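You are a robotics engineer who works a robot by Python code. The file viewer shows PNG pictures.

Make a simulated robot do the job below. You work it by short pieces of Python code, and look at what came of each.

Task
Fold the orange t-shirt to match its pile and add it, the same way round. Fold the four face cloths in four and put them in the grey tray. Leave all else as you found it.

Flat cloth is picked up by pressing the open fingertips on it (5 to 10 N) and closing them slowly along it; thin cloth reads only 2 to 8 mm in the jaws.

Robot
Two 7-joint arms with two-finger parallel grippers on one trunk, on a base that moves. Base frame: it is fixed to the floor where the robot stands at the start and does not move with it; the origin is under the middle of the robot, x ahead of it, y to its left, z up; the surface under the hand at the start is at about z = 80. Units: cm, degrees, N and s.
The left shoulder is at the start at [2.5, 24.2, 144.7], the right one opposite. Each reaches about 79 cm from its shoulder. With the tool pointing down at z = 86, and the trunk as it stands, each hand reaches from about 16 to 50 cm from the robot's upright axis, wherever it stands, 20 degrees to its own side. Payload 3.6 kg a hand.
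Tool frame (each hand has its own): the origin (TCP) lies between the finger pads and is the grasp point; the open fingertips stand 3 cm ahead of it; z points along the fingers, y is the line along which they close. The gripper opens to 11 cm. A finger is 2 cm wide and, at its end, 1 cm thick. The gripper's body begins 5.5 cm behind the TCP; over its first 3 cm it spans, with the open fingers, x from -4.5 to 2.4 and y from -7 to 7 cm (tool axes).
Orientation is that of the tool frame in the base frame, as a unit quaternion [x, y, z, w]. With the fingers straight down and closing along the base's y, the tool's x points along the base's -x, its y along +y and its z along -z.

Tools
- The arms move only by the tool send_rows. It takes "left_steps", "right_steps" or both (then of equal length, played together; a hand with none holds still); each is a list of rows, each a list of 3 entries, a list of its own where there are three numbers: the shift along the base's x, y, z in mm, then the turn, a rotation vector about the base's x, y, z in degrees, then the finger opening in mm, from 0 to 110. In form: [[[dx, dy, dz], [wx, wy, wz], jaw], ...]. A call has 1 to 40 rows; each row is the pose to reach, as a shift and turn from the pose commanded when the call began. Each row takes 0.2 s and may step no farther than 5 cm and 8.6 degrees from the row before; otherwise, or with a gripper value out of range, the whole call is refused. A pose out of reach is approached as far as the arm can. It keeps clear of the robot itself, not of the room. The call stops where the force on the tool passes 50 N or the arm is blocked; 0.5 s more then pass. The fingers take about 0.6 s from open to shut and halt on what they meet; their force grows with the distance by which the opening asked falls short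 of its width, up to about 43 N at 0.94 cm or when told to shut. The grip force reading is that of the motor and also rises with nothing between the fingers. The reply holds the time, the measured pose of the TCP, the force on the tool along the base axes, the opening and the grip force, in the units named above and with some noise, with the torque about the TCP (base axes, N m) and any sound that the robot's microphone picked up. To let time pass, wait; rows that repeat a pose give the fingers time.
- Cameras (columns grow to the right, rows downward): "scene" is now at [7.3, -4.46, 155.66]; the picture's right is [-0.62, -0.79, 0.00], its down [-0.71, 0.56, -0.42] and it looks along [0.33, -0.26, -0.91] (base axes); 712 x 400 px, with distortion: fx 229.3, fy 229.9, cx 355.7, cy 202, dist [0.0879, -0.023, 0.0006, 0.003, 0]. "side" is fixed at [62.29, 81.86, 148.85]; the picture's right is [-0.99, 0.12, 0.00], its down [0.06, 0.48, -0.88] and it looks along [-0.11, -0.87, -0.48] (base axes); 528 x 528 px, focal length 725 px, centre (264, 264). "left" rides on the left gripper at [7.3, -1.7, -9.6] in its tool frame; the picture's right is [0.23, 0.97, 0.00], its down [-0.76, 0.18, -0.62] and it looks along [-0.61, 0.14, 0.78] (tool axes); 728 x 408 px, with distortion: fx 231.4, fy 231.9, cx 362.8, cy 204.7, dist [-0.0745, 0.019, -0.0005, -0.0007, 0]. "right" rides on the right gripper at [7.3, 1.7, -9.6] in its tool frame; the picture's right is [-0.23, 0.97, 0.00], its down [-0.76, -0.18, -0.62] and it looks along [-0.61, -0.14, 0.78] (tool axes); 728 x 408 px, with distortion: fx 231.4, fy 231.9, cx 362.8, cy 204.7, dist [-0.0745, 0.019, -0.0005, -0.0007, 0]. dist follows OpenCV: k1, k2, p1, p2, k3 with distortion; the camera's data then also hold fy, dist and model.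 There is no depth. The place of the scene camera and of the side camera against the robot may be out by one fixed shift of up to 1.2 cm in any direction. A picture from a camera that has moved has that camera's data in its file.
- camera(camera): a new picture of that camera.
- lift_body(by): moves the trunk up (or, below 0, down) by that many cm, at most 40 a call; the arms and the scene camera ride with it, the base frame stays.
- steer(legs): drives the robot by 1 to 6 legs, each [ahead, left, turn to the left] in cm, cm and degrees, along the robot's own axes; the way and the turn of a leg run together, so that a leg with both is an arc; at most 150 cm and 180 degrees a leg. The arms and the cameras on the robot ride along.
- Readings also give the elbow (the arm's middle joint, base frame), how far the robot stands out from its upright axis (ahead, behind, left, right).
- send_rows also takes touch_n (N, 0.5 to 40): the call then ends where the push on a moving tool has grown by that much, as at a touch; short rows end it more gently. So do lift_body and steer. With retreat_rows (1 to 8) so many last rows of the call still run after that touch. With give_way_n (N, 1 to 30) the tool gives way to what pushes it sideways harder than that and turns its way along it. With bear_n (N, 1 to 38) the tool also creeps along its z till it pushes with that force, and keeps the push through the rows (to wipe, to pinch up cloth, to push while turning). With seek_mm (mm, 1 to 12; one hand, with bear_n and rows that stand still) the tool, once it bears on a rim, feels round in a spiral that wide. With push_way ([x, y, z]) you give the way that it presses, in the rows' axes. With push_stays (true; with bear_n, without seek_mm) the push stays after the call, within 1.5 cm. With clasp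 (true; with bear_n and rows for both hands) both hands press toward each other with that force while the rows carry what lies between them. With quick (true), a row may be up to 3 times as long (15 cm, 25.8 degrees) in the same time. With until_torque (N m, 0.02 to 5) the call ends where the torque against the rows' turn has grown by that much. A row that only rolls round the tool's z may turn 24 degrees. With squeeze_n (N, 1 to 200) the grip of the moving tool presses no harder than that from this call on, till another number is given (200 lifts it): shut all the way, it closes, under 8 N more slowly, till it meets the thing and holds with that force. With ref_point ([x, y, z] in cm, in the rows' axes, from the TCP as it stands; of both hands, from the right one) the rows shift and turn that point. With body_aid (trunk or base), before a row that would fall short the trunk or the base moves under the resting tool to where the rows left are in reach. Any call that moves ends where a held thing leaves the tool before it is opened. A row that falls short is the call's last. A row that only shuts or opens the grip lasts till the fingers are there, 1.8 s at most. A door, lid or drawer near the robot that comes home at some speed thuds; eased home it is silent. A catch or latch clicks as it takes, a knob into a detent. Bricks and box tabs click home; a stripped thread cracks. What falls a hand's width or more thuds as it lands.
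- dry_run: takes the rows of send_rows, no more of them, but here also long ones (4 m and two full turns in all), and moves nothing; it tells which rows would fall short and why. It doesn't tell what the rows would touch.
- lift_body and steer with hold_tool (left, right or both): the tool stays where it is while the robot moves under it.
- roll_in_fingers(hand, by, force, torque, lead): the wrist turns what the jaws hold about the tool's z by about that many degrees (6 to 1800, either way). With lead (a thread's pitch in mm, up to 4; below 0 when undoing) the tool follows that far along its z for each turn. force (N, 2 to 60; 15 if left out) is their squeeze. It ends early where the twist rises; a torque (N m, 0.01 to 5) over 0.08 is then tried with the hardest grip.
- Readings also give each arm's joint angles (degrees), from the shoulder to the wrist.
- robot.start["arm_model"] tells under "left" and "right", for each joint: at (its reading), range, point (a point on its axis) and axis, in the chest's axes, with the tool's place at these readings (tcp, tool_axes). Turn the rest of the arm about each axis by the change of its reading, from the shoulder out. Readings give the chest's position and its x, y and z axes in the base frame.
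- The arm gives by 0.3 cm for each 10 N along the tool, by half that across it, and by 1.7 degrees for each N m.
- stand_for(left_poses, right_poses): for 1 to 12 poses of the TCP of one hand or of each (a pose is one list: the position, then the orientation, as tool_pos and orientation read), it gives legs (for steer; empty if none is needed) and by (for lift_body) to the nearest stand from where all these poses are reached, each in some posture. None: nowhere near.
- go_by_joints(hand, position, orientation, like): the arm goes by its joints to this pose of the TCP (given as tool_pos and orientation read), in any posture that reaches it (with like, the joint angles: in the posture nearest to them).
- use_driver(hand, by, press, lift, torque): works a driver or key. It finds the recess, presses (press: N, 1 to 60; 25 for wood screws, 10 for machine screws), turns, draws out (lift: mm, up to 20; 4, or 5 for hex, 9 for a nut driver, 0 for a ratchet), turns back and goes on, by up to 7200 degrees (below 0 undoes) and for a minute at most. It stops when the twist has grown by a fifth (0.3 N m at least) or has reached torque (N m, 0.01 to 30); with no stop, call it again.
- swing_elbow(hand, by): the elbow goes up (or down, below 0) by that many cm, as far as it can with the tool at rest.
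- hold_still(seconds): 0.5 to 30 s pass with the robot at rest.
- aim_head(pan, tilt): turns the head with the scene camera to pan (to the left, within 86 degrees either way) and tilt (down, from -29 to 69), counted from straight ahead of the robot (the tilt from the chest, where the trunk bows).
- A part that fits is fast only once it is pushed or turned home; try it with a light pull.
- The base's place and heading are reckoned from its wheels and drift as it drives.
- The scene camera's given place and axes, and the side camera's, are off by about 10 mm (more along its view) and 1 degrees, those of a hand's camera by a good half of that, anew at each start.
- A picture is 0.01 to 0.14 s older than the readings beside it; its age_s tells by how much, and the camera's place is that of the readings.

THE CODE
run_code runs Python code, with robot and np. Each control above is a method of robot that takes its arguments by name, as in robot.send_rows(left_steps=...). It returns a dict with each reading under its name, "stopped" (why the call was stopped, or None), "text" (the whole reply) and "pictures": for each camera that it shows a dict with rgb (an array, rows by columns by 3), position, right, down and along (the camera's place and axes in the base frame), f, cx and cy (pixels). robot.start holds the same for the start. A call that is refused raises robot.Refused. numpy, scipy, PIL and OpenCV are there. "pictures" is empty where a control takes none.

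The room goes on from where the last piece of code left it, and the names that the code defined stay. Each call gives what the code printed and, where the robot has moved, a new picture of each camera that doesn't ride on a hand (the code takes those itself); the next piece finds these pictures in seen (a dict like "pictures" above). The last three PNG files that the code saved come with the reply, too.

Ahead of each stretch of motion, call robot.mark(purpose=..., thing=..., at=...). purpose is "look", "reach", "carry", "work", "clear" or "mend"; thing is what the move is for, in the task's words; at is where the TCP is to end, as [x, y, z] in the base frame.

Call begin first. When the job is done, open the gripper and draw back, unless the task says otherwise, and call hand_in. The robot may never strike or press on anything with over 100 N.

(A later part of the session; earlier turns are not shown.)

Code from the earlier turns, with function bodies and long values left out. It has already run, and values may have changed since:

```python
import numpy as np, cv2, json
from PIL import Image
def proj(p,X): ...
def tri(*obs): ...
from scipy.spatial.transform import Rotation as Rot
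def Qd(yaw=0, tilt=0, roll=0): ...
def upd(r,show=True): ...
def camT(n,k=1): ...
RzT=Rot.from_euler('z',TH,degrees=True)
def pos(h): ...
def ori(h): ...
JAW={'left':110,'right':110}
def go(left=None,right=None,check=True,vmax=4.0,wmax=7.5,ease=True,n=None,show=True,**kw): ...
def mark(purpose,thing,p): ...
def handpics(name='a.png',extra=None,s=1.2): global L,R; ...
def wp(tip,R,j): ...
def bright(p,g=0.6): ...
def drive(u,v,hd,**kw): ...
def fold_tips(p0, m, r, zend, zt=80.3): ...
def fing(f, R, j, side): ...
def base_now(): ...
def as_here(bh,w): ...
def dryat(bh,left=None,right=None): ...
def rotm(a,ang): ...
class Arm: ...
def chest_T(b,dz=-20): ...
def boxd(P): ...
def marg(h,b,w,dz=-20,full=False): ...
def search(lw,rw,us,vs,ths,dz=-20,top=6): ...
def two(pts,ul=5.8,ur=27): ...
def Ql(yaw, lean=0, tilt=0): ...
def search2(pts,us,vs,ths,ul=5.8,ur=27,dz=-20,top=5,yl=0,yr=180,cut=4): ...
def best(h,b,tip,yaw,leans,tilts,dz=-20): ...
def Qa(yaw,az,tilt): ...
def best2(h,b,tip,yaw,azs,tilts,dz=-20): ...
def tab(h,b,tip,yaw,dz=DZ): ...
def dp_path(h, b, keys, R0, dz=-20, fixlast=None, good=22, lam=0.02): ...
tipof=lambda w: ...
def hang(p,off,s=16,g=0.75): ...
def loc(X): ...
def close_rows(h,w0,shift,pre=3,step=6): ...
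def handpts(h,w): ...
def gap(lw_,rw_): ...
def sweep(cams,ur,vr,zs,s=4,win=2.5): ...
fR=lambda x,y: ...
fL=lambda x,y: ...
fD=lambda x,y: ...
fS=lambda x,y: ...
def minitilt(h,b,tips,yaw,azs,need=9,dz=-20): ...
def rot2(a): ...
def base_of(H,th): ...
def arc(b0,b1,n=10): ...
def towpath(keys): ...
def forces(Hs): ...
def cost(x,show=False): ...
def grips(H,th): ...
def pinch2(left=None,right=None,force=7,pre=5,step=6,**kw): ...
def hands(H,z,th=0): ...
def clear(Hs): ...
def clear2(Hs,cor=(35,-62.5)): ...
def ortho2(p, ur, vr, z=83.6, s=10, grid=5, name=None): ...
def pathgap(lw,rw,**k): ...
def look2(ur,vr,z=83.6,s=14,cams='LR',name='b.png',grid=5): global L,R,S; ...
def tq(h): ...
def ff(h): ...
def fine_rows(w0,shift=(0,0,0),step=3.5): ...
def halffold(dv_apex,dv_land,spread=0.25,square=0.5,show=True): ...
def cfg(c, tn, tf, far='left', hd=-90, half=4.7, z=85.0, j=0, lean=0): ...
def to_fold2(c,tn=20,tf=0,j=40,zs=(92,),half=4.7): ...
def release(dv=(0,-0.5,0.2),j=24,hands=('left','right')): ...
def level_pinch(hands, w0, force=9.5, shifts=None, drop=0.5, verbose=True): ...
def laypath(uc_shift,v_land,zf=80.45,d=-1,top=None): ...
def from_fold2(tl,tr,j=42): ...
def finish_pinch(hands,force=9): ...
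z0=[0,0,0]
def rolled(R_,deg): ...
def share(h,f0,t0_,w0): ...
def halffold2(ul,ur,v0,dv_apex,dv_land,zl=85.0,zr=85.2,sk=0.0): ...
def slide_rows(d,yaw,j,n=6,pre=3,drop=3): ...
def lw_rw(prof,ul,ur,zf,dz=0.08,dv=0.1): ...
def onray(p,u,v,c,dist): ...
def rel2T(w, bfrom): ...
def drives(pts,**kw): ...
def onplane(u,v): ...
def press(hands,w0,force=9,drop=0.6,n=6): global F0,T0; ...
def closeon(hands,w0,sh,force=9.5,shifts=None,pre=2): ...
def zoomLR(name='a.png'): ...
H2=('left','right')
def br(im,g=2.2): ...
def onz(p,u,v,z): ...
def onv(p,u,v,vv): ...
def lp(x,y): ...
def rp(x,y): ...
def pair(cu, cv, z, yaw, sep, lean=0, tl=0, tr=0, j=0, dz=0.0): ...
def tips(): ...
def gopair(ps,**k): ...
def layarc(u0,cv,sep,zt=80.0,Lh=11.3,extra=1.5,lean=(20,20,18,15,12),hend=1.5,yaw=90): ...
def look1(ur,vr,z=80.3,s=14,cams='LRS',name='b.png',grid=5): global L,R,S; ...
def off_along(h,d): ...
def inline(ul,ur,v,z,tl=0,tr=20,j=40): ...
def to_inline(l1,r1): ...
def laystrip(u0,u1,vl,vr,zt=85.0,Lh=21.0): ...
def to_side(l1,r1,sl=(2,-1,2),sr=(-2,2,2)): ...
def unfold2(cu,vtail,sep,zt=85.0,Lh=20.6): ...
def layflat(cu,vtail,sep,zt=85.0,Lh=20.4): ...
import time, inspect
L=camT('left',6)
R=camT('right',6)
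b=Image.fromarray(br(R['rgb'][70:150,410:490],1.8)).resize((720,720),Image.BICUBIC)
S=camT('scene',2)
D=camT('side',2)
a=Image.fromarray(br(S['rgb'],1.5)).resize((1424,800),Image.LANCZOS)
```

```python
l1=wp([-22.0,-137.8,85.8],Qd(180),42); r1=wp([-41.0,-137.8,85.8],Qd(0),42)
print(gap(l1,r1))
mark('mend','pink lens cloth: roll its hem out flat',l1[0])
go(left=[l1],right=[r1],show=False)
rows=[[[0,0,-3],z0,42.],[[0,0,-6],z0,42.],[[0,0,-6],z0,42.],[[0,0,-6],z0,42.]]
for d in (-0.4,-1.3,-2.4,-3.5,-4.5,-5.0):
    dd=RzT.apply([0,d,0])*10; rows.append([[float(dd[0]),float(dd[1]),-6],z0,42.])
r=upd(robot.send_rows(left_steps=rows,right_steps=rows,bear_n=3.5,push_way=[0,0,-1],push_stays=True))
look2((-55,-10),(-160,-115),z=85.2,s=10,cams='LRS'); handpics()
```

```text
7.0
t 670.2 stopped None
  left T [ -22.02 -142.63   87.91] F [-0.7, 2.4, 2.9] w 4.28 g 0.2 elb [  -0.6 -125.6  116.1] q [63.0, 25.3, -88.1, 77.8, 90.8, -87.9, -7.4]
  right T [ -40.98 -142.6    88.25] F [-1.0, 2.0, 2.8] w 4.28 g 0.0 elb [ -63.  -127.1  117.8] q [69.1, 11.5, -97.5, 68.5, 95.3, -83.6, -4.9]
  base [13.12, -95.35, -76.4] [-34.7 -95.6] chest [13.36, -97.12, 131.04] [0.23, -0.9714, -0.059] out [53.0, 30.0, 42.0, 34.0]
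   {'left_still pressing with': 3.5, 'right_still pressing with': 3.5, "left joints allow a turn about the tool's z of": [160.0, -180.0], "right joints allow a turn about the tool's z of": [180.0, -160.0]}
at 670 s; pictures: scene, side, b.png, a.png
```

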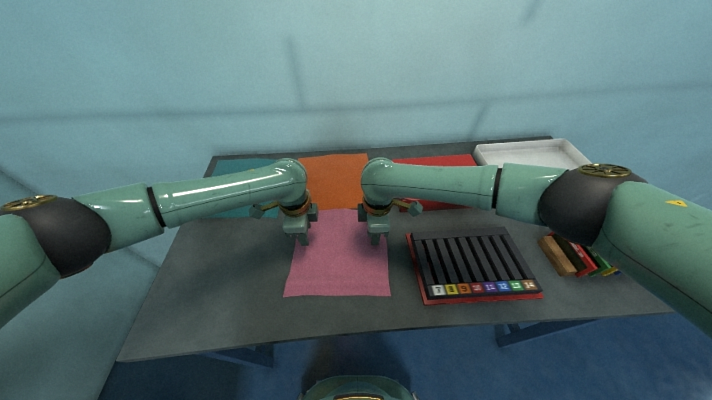

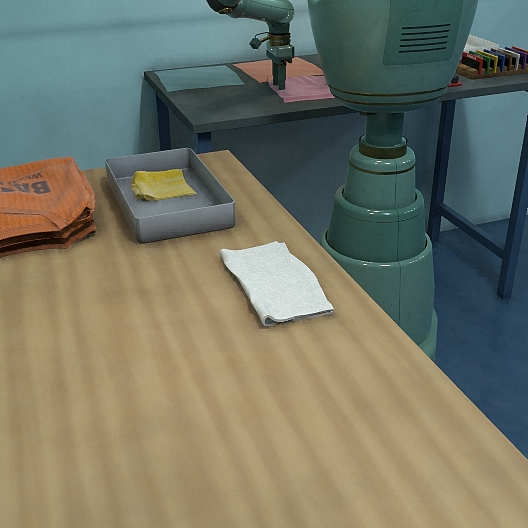

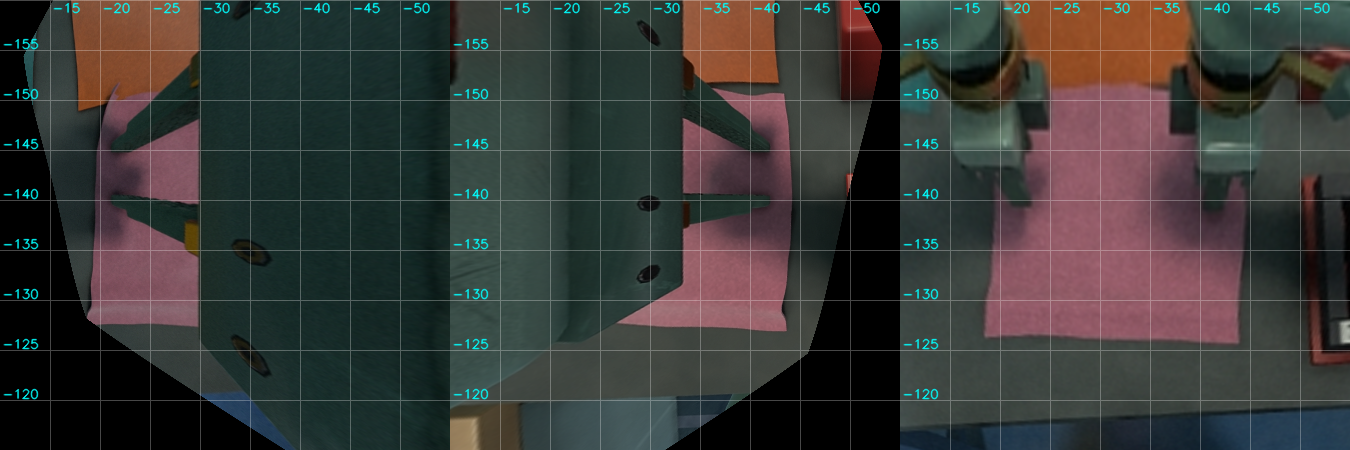

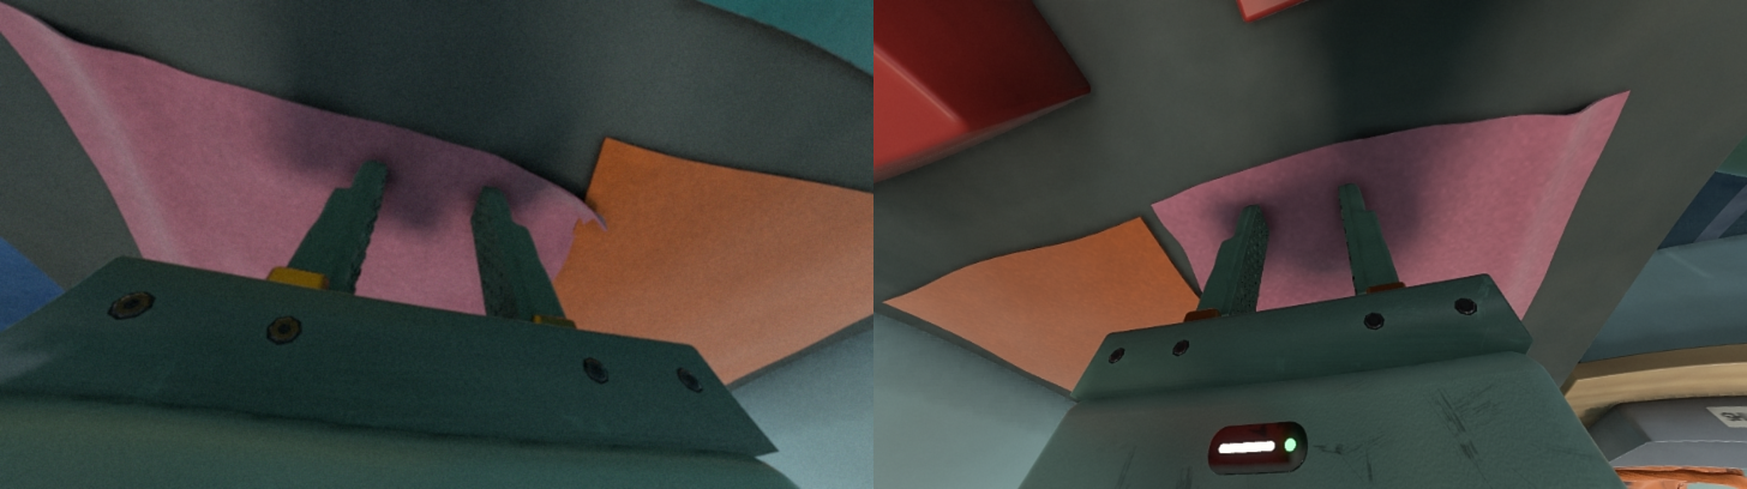

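```python
rows=[]
for f in (0.08,0.28,0.52,0.76,0.94,1.0):
    dd=RzT.apply([0.4*f,4.2*f,0])*10; rows.append([[float(dd[0]),float(dd[1]),0],z0,42.])
r=upd(robot.send_rows(left_steps=rows,right_steps=rows,bear_n=3.5,push_way=[0,0,-1]),False)
B1=(-19.5,-86,0)
l1=rel2T(wp([30,-84.5,92],Qd(0,-2,180),40),B1); r1=rel2T(wp([19.3,-84.5,92.3],Qd(0,24,0),40),B1)
lw,rw=to_inline(l1,r1); lw[0]=(lw[0][0],lw[0][1],42); rw[0]=(rw[0][0],rw[0][1],42); lw[1]=(lw[1][0],lw[1][1],41); rw[1]=(rw[1][0],rw[1][1],41)
print(pathgap(lw,rw),gap(l1,r1))
mark('reach','yellow lens cloth in the grey tray',[30,-84.5,85])
go(left=lw,right=rw,show=False)
look2((-55,15),(-160,-115),z=85.2,s=10,cams='S'); S2=S
```

```text
1.8 6.247781214962035
at 675 s; pictures: scene, side, b.png
```

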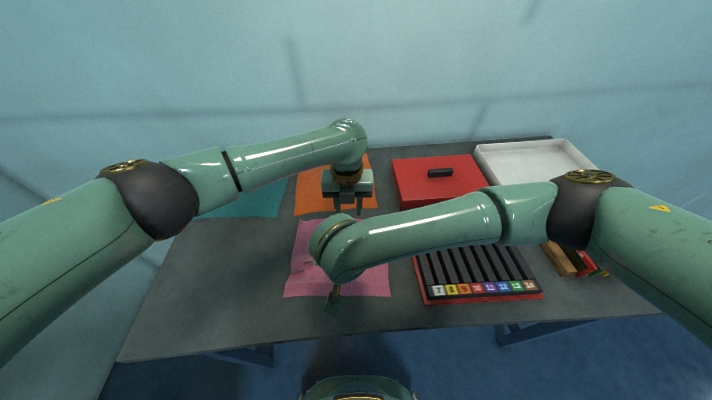

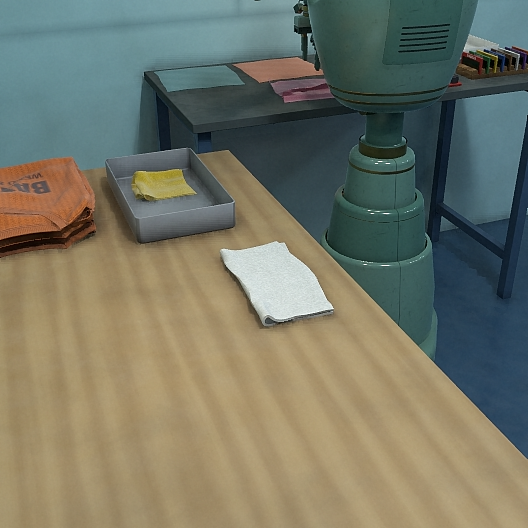

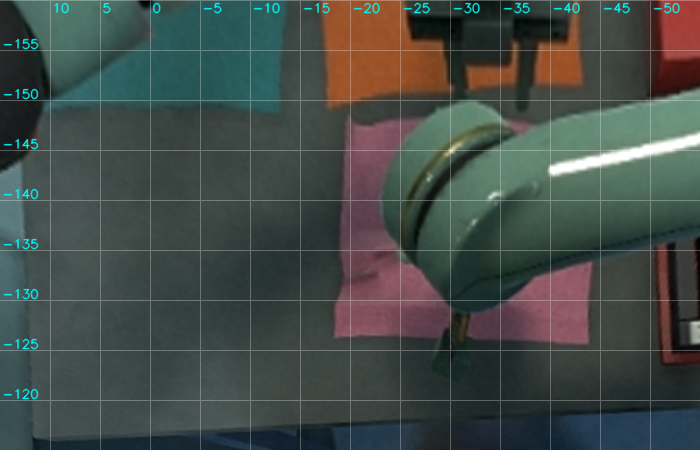

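```python
Rr0=ori('right'); p0=pos('right').copy(); print(tips())
w1=wp([-31,-128.9,86.1],Rr0,70)
mark('mend','pink lens cloth: draw the wave out',w1[0])
go(right=[wp([-31.5,-129.5,89],Rr0,66),w1],show=False)
rows=[[[0,0,-3],z0,70.],[[0,0,-6],z0,70.],[[0,0,-6],z0,70.],[[0,0,-6],z0,70.]]
for d in (0.4,1.3,2.4,3.4,4.0,4.2):
    dd=RzT.apply([0,d,0])*10; rows.append([[float(dd[0]),float(dd[1]),-6],z0,70.])
r=upd(robot.send_rows(right_steps=rows,bear_n=3.5,push_way=[0,0,-1]),False); JAW['right']=70
print(tips()[1],ff('right'))
mark('reach','yellow lens cloth in the grey tray',[19.3,-84.5,85])
go(right=[(off_along('right',3),Rr0,66),r1],show=False)
look2((-55,15),(-160,-115),z=85.2,s=10,cams='SR'); S2=S
```

```text
(array([ -33.86314805, -145.02994915,   91.80132608]), array([ -33.73556554, -134.16708803,   92.19214618]))
[ -30.97099541 -124.91941354   85.53861823] [-0.4803637  -3.07721477  3.5       ]
Traceback (most recent call last):
  File "code227", line 11, in <module>
    go(right=[(off_along('right',3),Rr0,66),r1],show=False)
    ~~^^^^^^^^^^^^^^^^^^^^^^^^^^^^^^^^^^^^^^^^^^^^^^^^^^^^^
  File "code10", line 76, in go
    if 'every row is in reach' not in t: raise RuntimeError(t)
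                                         ^^^^^^^^^^^^^^^^^^^^^
RuntimeError: right hand would fall short: row 2, 3 (row 2: the arm would meet the robot's body; short by 1.9 cm and 0.0 degrees; another posture of the arm reaches the last pose; with body_aid the robot looks for a place from which the rows are in reach)
at 679 s; pictures: scene, side
```

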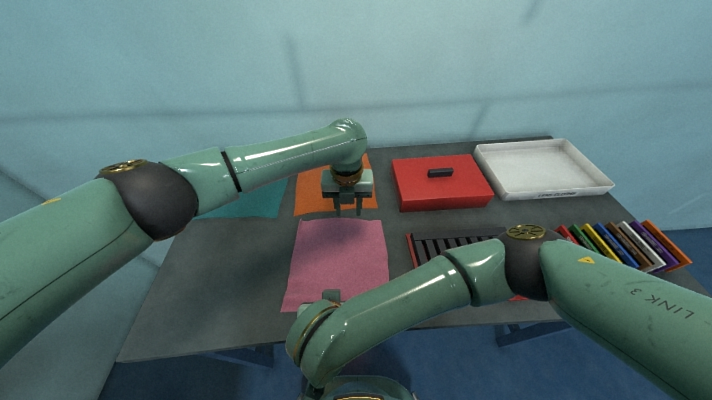

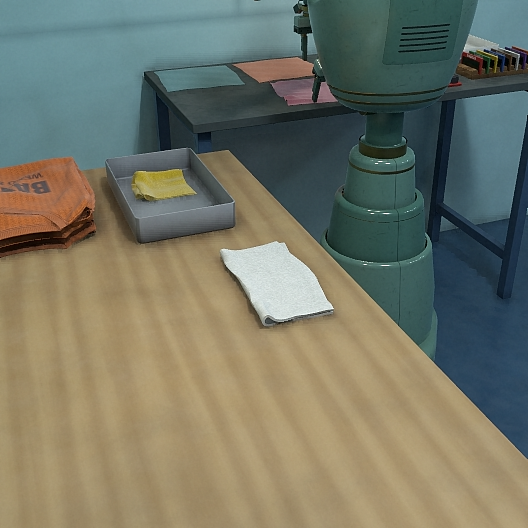

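```python
mark('reach','yellow lens cloth in the grey tray',[19.3,-84.5,85])
go(right=[(pos('right')+[0,-0.1,2.0],Rr0,66),r1],show=False)
look2((-55,15),(-160,-115),z=85.2,s=10,cams='S',name='a.png'); S2=S
drives([(-19.5,-86,0)])
look1((5,45),(-105,-60),z=81,s=12,cams='LRS')
```

```text
[[ 4.3 19.6 90.8]]
t 685.5 stopped None
  left T [ 29.91 -84.49  94.82] F [0.0, -0.1, 0.0] w 3.98 g 0.0 elb [ 13.2 -61.7 118.4] q [69.3, 6.0, -83.2, 64.0, 99.4, -101.6, -90.3]
  right T [ 17.91 -84.5   94.87] F [0.2, -0.3, -0.4] w 3.98 g 0.0 elb [  10.9 -113.3  115.1] q [63.4, 10.7, -95.6, 105.2, 70.7, -109.7, 132.6]
  base [24.93, -82.33, 14.1] [-20.  -85.9] chest [27.26, -81.75, 131.02] [0.969, 0.2394, -0.0603] out [60.0, 31.0, 31.0, 32.0]
   {'cut short': 'leg 1'}
at 686 s; pictures: scene, side, a.png, b.png
```

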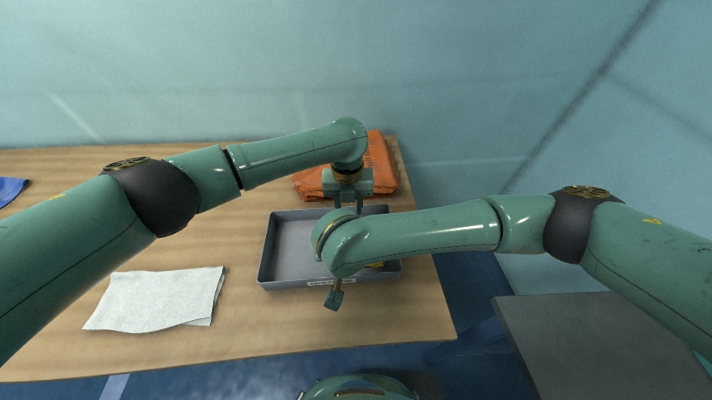

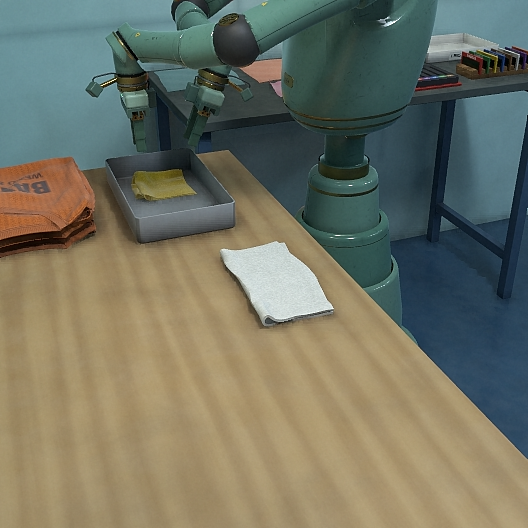

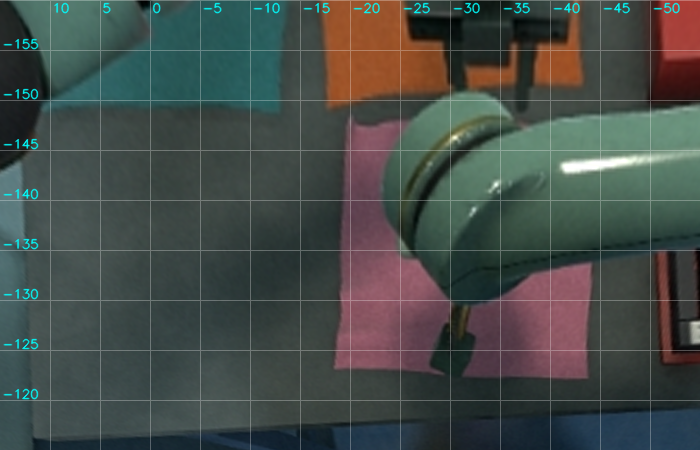

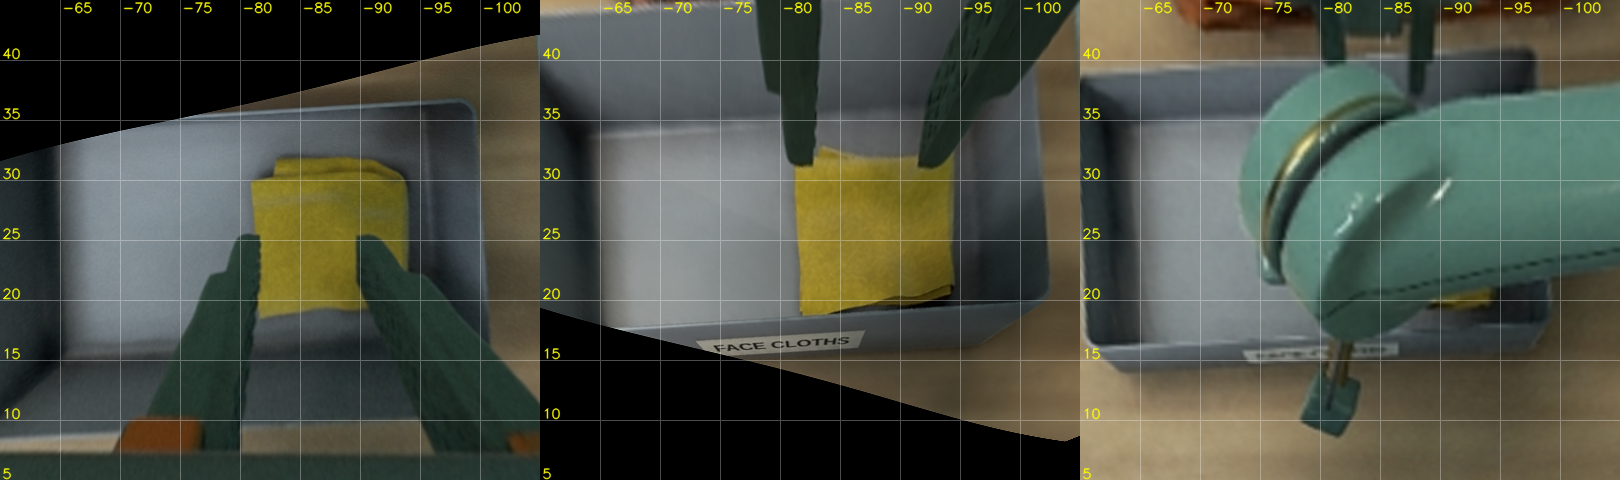

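```python
look1((15,36),(-98,-77),z=81.4,s=36,cams='LR',grid=1)
print(tri((L,*proj(L,[18.9,-81.6,81])),(R,*proj(R,[18.9,-81.7,81]))))
print(tri((L,*proj(L,[30.1,-81.0,81])),(R,*proj(R,[31.0,-81.2,81]))))
```

```text
(array([ 18.90153243, -81.6509774 ,  81.00239208]), [0.050642939727787405, 0.0506429397277711])
(array([ 30.2665617 , -81.15103059,  81.61850022]), [0.08424086820681644, 0.08424086820684401])
at 686 s; pictures: b.png
```

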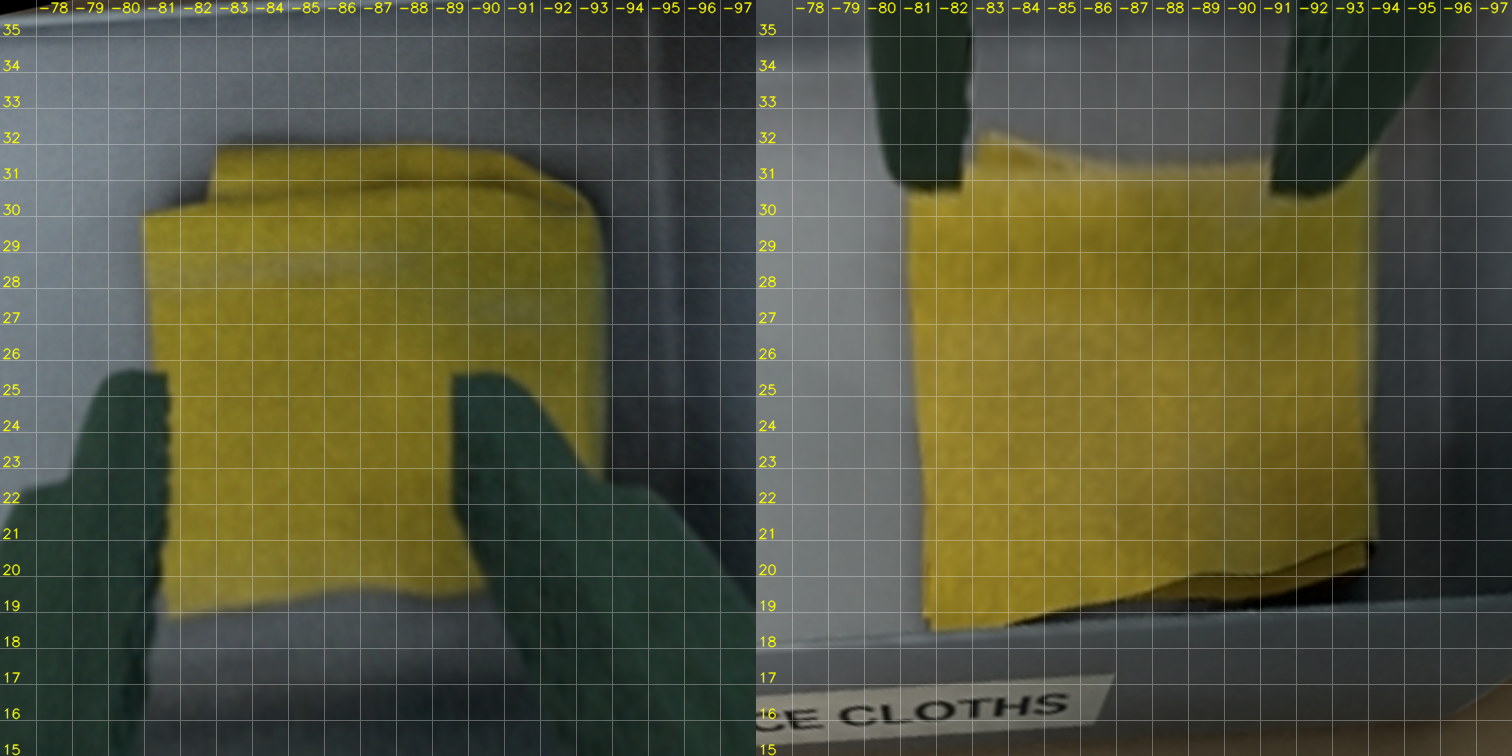

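```python
l1=wp([29.5,-84.3,81.9],rolled(Qd(0,-2,180),-0.3),40); r1=wp([20.3,-84.8,82.2],Qd(0,24,0),40)
print(gap(l1,r1))
mark('mend','yellow lens cloth: take it out of the grey tray',l1[0])
go(left=[l1],right=[r1],show=False)
sh=press(H2,40,7,{'left':0.9,'right':0.9})
closeon(H2,40,sh,force=8)
handpics()
```

```text
4.75571214226036
{'left': (np.float64(7.1), np.float64(0.62), np.float64(83.51)), 'right': (np.float64(5.6), np.float64(0.6), np.float64(83.74))}
stopped None [('left', 0.6, 16.2), ('right', 0.3, 7.1)] t 702.8
at 703 s; pictures: scene, side, a.png
```

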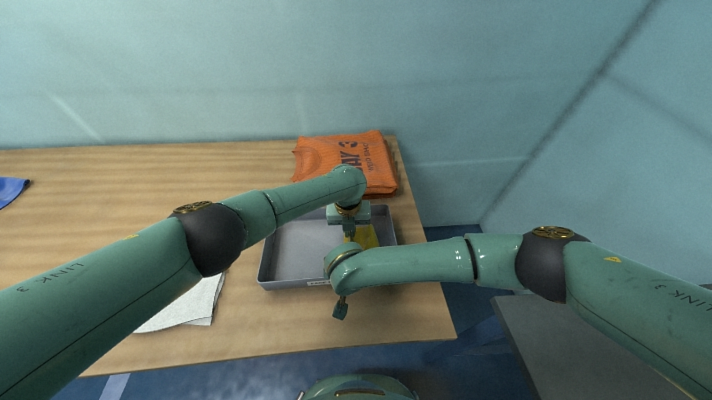

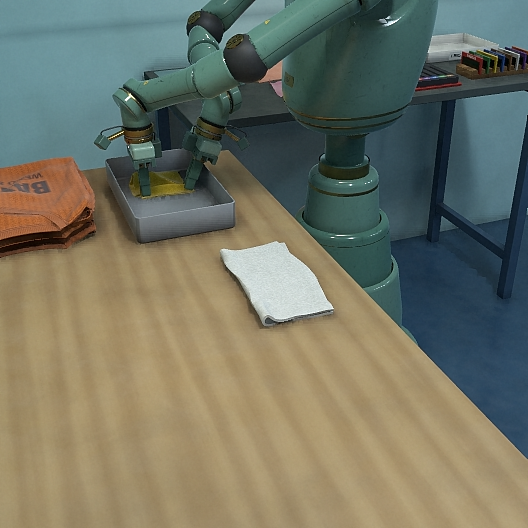

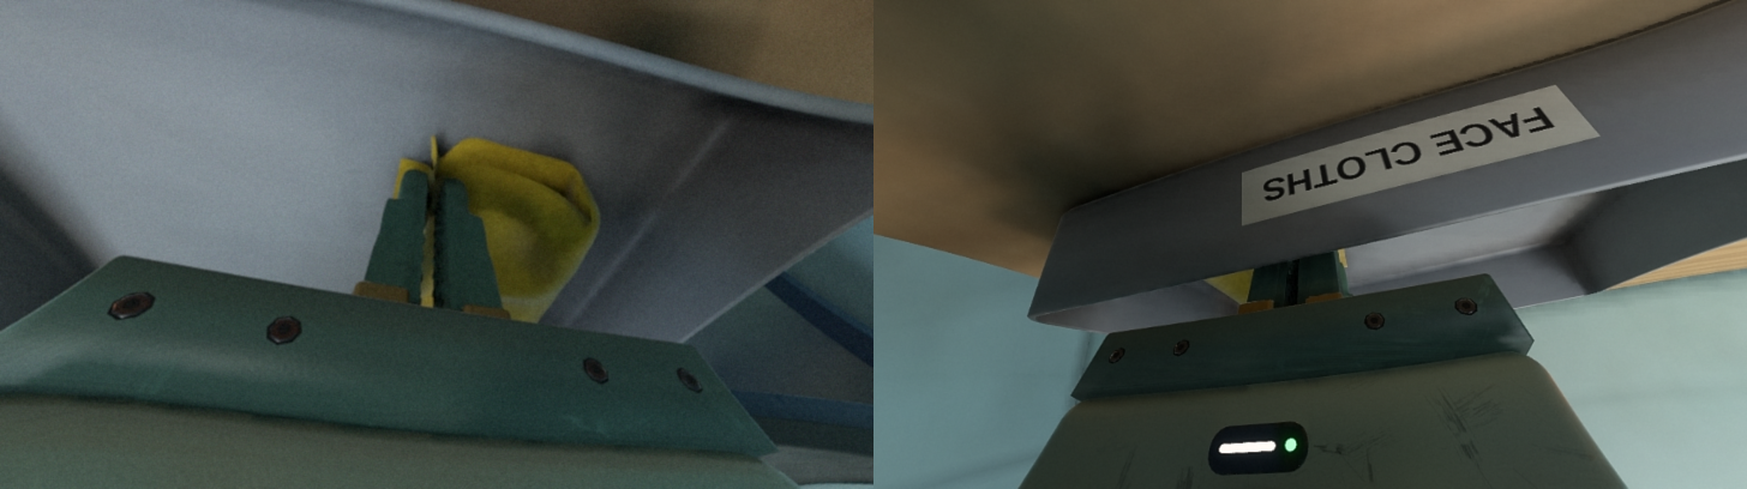

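```python
pl_,pr_=pos('left'),pos('right')
mark('mend','yellow lens cloth: take it out of the grey tray',pl_+[0,0,28.5])
go(left=[(pl_+[0,-0.3,5],ori('left'),0),(pl_+[0,-1,28.5],Qd(0,-2,180),0)],right=[(pr_+[0,-0.2,5],ori('right'),0),(pr_+[0,-0.5,28.5],Qd(0,24,0),0)])
handpics(); D=camT('side',2); Image.fromarray(D['rgb'][0:260,40:300]).resize((1040,1040),Image.LANCZOS).save('b.png')
```

```text
t 705.3 stopped None
  left T [ 29.61 -85.28 111.77] F [0.2, 0.0, -0.3] w 0.44 g 42.5 elb [ 15.7 -60.6 127.6] q [86.4, 8.1, -79.3, 74.1, 124.4, -122.0, -72.7]
  right T [ 19.06 -85.33 111.84] F [0.7, -0.4, -0.5] w 0.28 g 5.9 elb [  14.9 -113.9  126.5] q [84.8, 11.6, -85.5, 115.7, 104.1, -125.8, 143.7]
  base [24.93, -82.33, 14.1] [-20.  -85.9] chest [27.24, -81.79, 131.02] [0.9691, 0.2392, -0.0602] out [60.0, 31.0, 32.0, 34.0]
   {"left joints allow a turn about the tool's z of": [120.0, -280.0], "right joints allow a turn about the tool's z of": [30.0, -330.0]}
at 706 s; pictures: scene, side, a.png, b.png
```

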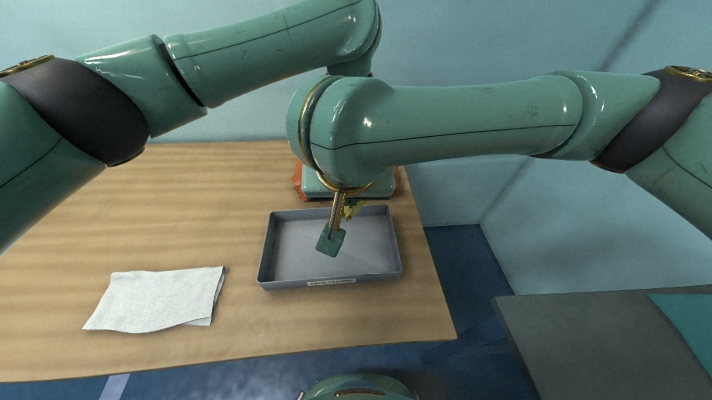

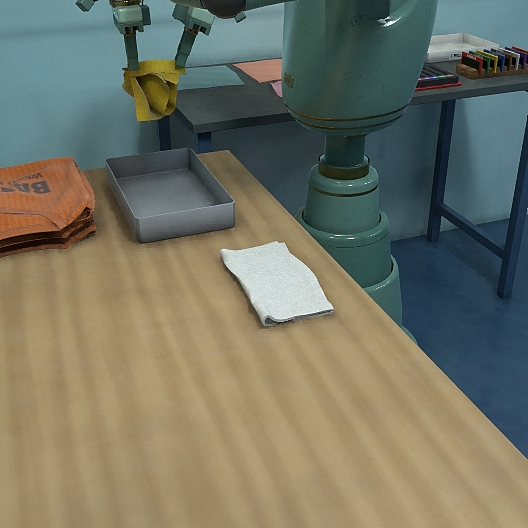

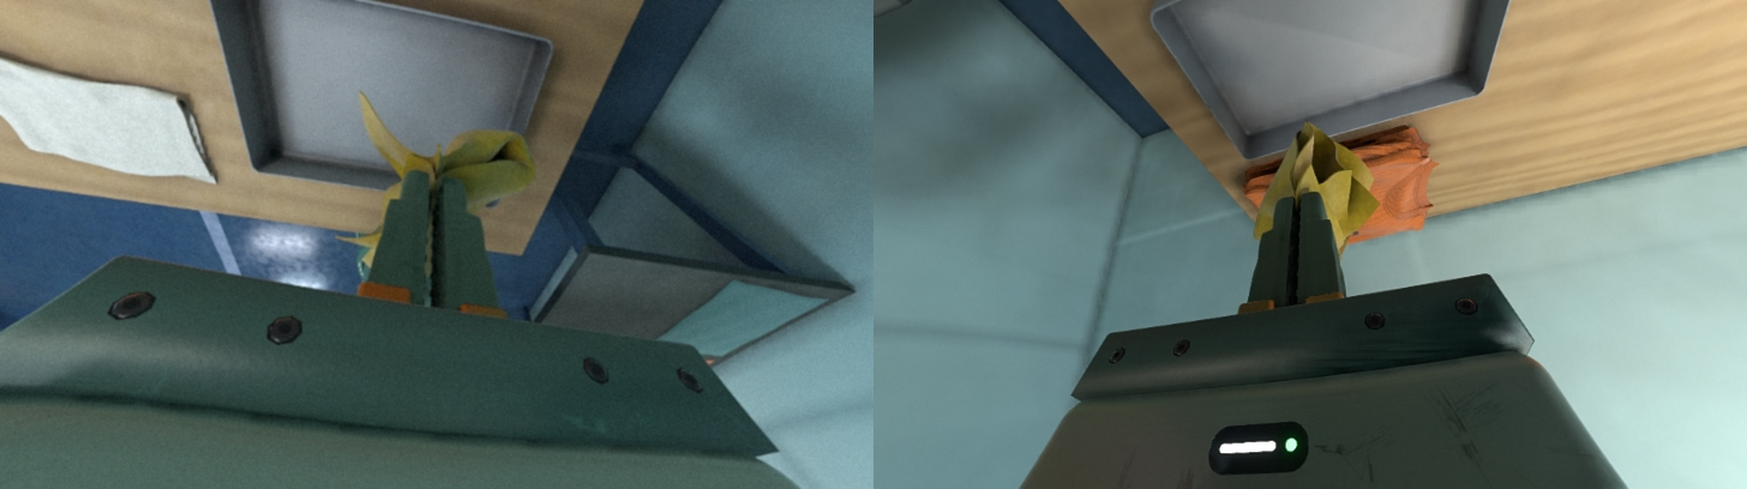

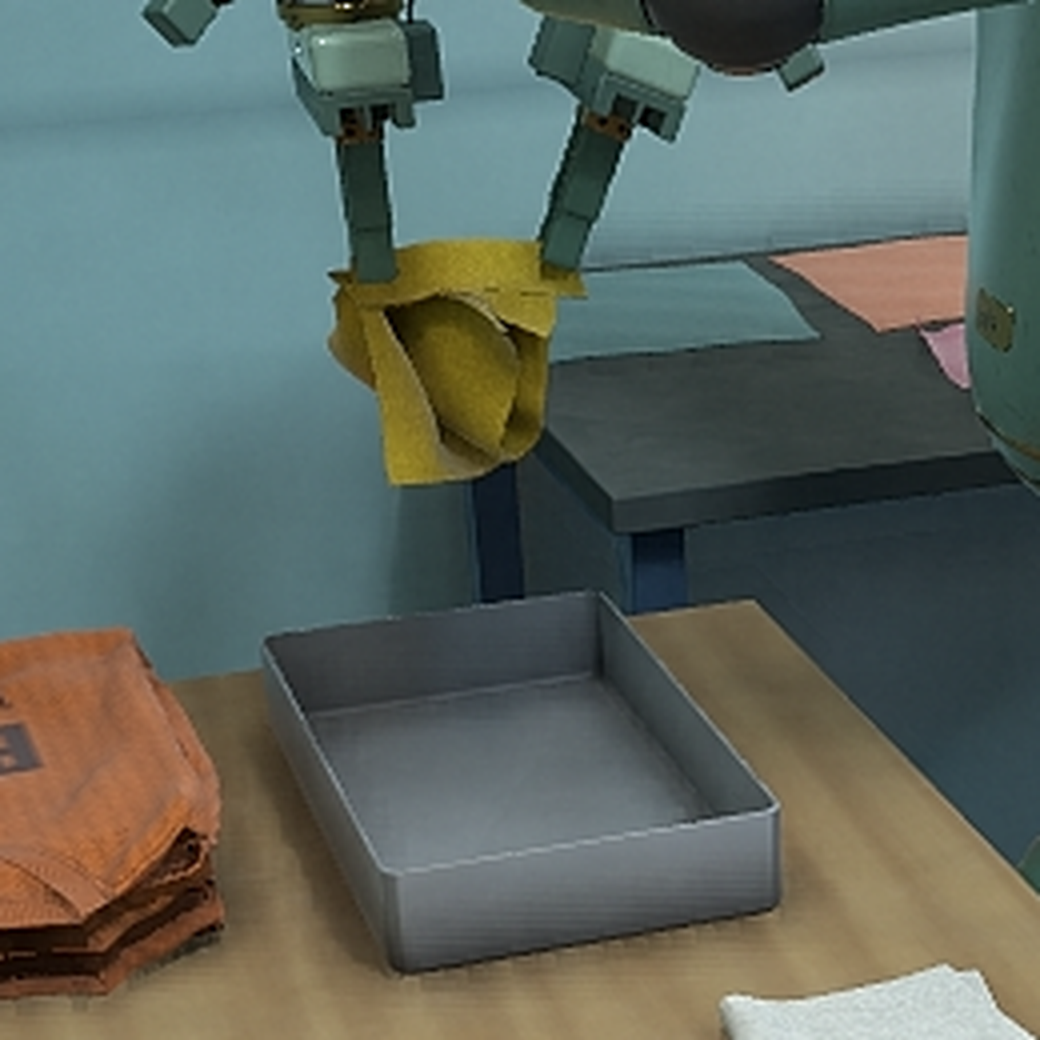

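```python
b=base_now()
def hl(tip,yaw,t,j=0,lean=0): return wp(tip,Rot.from_euler('z',yaw,degrees=True)*Rot.from_euler('x',lean,degrees=True)*Qd(0,t,180),j)
def hr(tip,yaw,t,j=0,lean=0): return wp(tip,Rot.from_euler('z',yaw,degrees=True)*Rot.from_euler('x',lean,degrees=True)*Qd(0,t,0),j)
for dz in (-14,-4,0):
  for yaw in (30,60,90):
    print(dz,yaw,'R',[(t,round(marg('right',b,hr([20,-90,119],yaw,t),dz))) for t in (0,20,40,60)],'L',[(t,round(marg('left',b,hl([20+4*np.cos(np.radians(yaw)),-90+4*np.sin(np.radians(yaw)),98],yaw,t),dz))) for t in (0,-20,-40,-60,-80)])
```

```text
-14 30 R [(0, 21), (20, 23), (40, 7), (60, -10)] L [(0, 31), (-20, 32), (-40, 14), (-60, -7), (-80, -25)]
-14 60 R [(0, 21), (20, 26), (40, 13), (60, 5)] L [(0, 34), (-20, 43), (-40, 42), (-60, 32), (-80, 15)]
-14 90 R [(0, 21), (20, 32), (40, 27), (60, 25)] L [(0, 36), (-20, 38), (-40, 36), (-60, 41), (-80, 43)]
-4 30 R [(0, 38), (20, 23), (40, 9), (60, 3)] L [(0, 27), (-20, 15), (-40, -7), (-60, -29), (-80, -50)]
-4 60 R [(0, 38), (20, 26), (40, 16), (60, 12)] L [(0, 31), (-20, 35), (-40, 24), (-60, 7), (-80, -14)]
-4 90 R [(0, 38), (20, 34), (40, 31), (60, 33)] L [(0, 33), (-20, 45), (-40, 53), (-60, 45), (-80, 26)]
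0 30 R [(0, 42), (20, 26), (40, 13), (60, 8)] L [(0, 22), (-20, 6), (-40, -16), (-60, -39), (-80, -61)]
0 60 R [(0, 42), (20, 29), (40, 19), (60, 17)] L [(0, 28), (-20, 26), (-40, 14), (-60, -5), (-80, -26)]
0 90 R [(0, 42), (20, 37), (40, 34), (60, 38)] L [(0, 31), (-20, 43), (-40, 45), (-60, 32), (-80, 13)]
at 706 s; pictures: none, as the robot has not moved
```

```python
tl,tr=tips(); s=np.linalg.norm((tl-tr)[:2]); print(tl,tr,s)
f60=np.array([np.cos(np.radians(65)),np.sin(np.radians(65)),0]); A=np.array([21,-88,118.5])
f30=np.array([np.cos(np.radians(32)),np.sin(np.radians(32)),0]); Am=0.5*(tr+A)+[0,0,1.5]
lw=[hl(Am+f30*s+[0,0,-0.4],32,-8),hl(A+f60*s+[0,0,-0.4],65,-14)]; rw=[hr(Am,32,19),hr(A,65,14)]
print(pathgap(lw,rw))
mark('mend','yellow lens cloth: let it fall open',rw[-1][0])
go(left=lw,right=rw,show=False)
go(left=[(pos('left'),ori('left'),30)],n=3,ease=False,show=False)
l2=hl(A+f60*17+[0,0,-12],65,-40,50)
go(left=[hl(A+f60*(s+5)+[0,0,0],65,-22,40),l2])
handpics(); D=camT('side',2); S=camT('scene',2)
Image.fromarray(np.hstack([np.array(Image.fromarray(D['rgb'][0:220,60:280]).resize((880,880),Image.LANCZOS)),np.array(Image.fromarray(br(S['rgb'][60:360,220:520],1.4)).resize((880,880),Image.LANCZOS))])).save('b.png')
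```

```text
[ 29.49436799 -85.26157892 108.77216697] [ 20.28304582 -85.32517725 109.09889439] 9.211541715924492
4.7
t 713.2 stopped None
  left T [ 28.97 -70.87 108.73] F [0.5, -0.4, -0.3] w 4.99 g 0.2 elb [  9.6 -44.3 124.2] q [77.0, 39.7, -77.2, 78.6, 146.2, -97.4, -50.5]
  right T [ 20.69 -88.65 121.4 ] F [0.3, -0.5, -0.8] w 0.28 g 5.9 elb [  14.  -118.   126.3] q [81.9, 18.5, -59.9, 108.9, 131.2, -133.3, 68.7]
  base [24.93, -82.33, 14.1] [-20.  -85.9] chest [27.23, -81.79, 131.02] [0.9691, 0.2393, -0.0601] out [60.0, 31.0, 49.0, 38.0]
   {"left joints allow a turn about the tool's z of": [160.0, -240.0]}
at 715 s; pictures: scene, side, a.png, b.png
```

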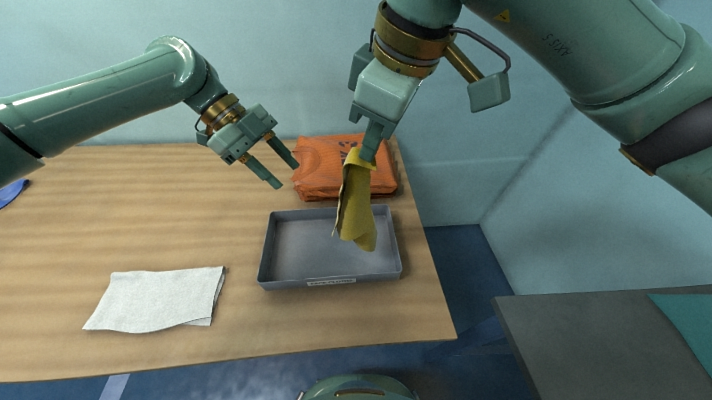

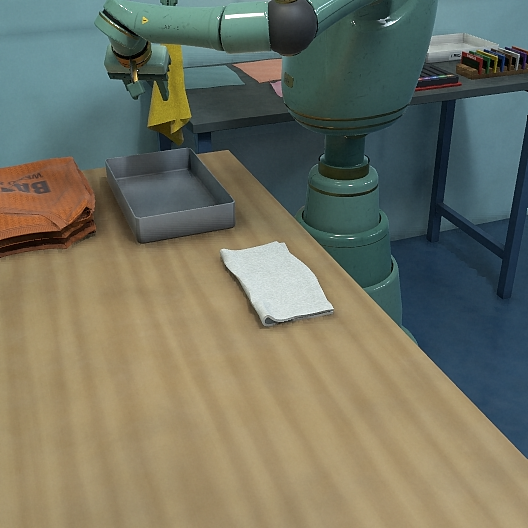

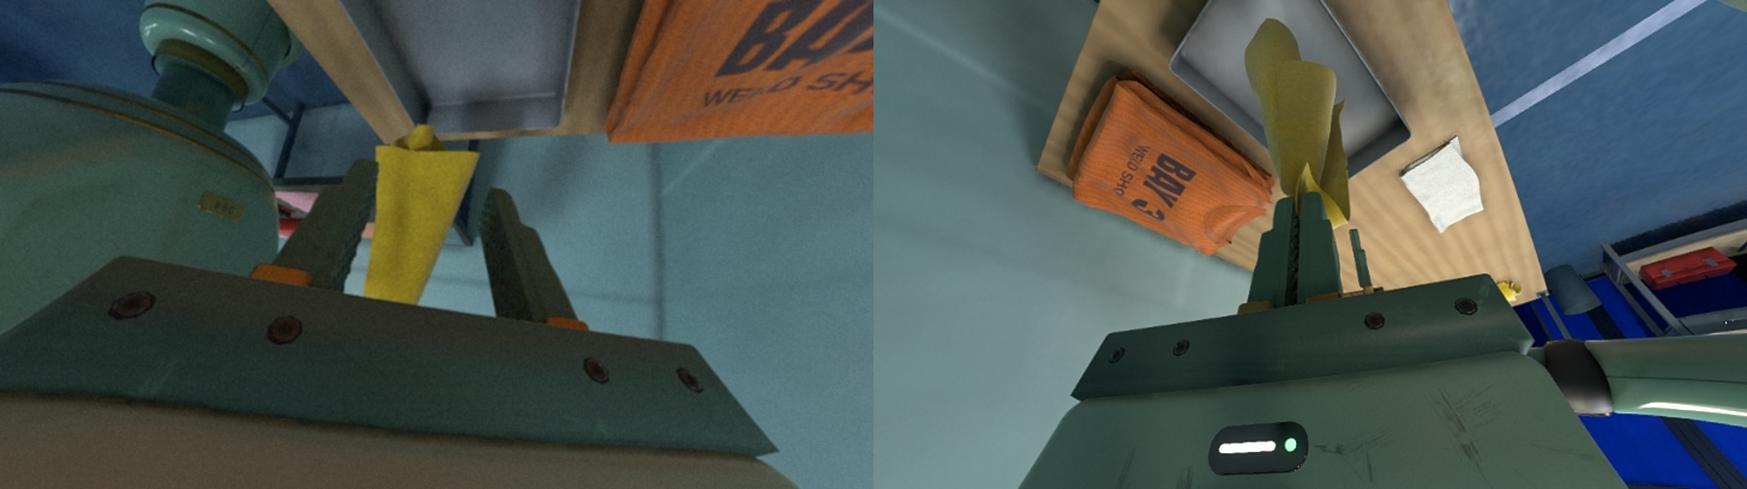

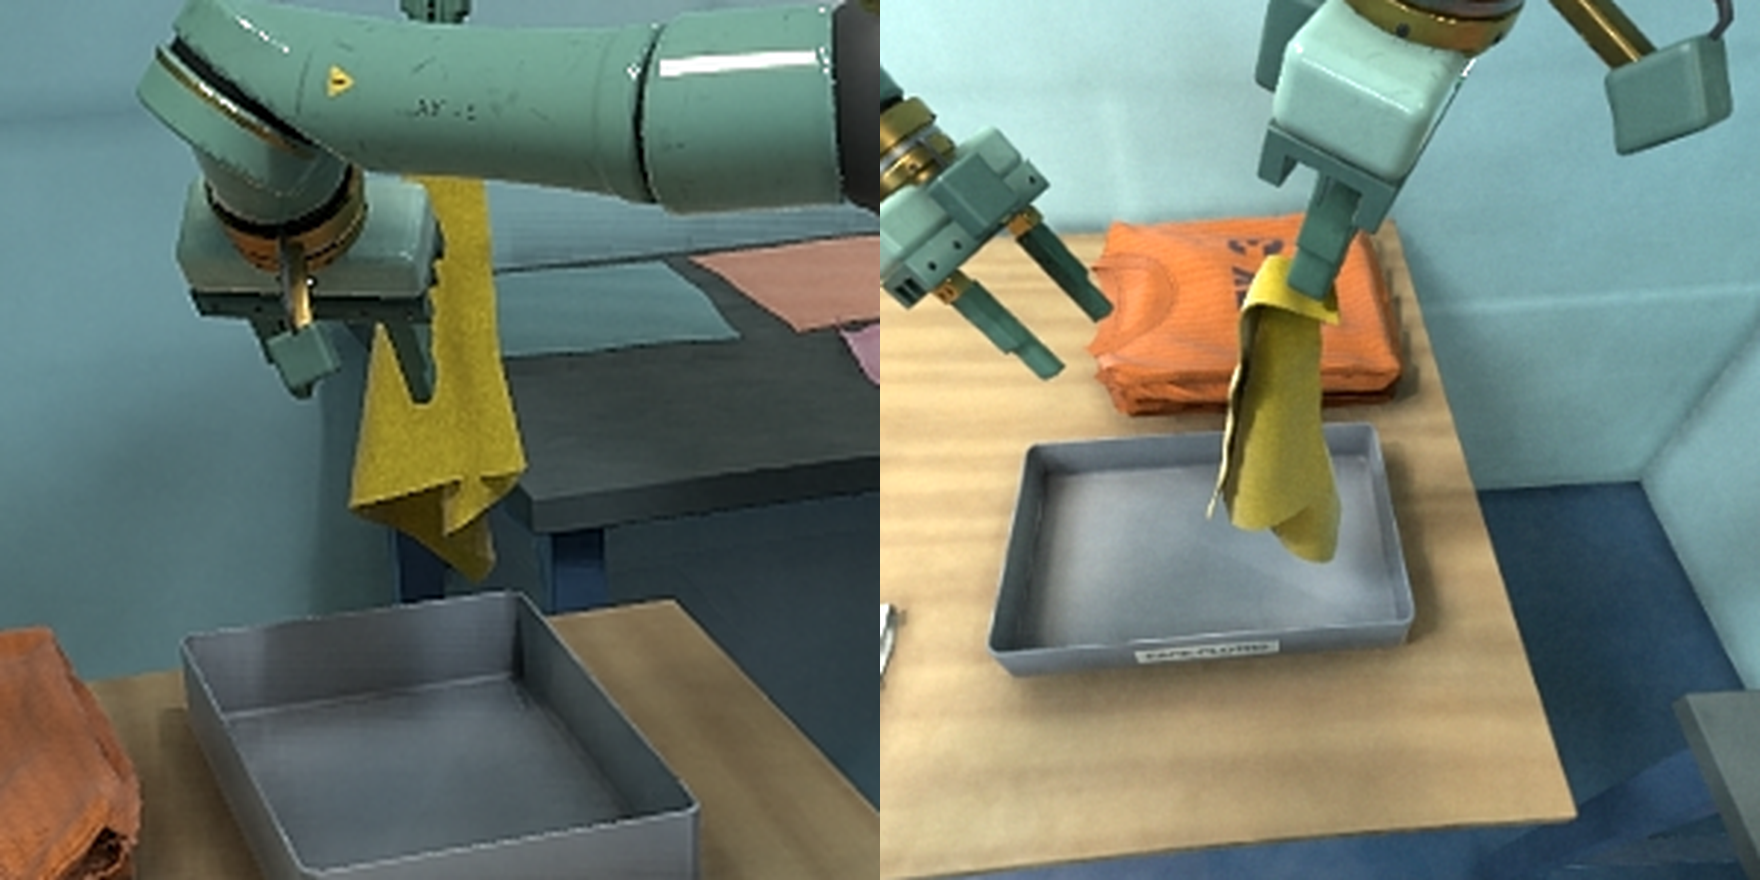

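```python
def crops(specs,name='a.png',size=640,g=1.6,step=10):
    ims=[]
    for p,(cx,cy),hw in specs:
        x0,y0=int(cx-hw),int(cy-hw); s=size/(2*hw)
        im=Image.fromarray(br(p['rgb'],g if not isinstance(g,(list,tuple)) else g[len(ims)])).crop((x0,y0,x0+2*hw,y0+2*hw)).resize((size,size),Image.BICUBIC); a=np.array(im)
        for x in range(int(np.ceil(x0/step))*step,x0+2*hw,step):
            c=int((x-x0+0.5)*s); cv2.line(a,(c,0),(c,8),(255,0,0),1); cv2.line(a,(c,size-8),(c,size),(255,0,0),1); cv2.putText(a,str(x),(c-12,20),cv2.FONT_HERSHEY_SIMPLEX,0.4,(255,60,60),1,cv2.LINE_AA)
        for y in range(int(np.ceil(y0/step))*step,y0+2*hw,step):
            c=int((y-y0+0.5)*s); cv2.line(a,(0,c),(8,c),(255,0,0),1); cv2.putText(a,str(y),(10,c+4),cv2.FONT_HERSHEY_SIMPLEX,0.4,(255,60,60),1,cv2.LINE_AA)
        ims.append(a)
    if len(ims)==4: out=np.vstack([np.hstack(ims[:2]),np.hstack(ims[2:])])
    else: out=np.hstack(ims)
    Image.fromarray(out).save(name)
L=camT('left',5); R=camT('right',5); S=camT('scene',5); D=camT('side',5)
crops([(L,(355,140),55),(R,(350,100),90),(S,(352,205),60),(D,(170,115),35)],g=[1.7,1.7,1.7,1.5])
```

```text
at 715 s; pictures: a.png
```

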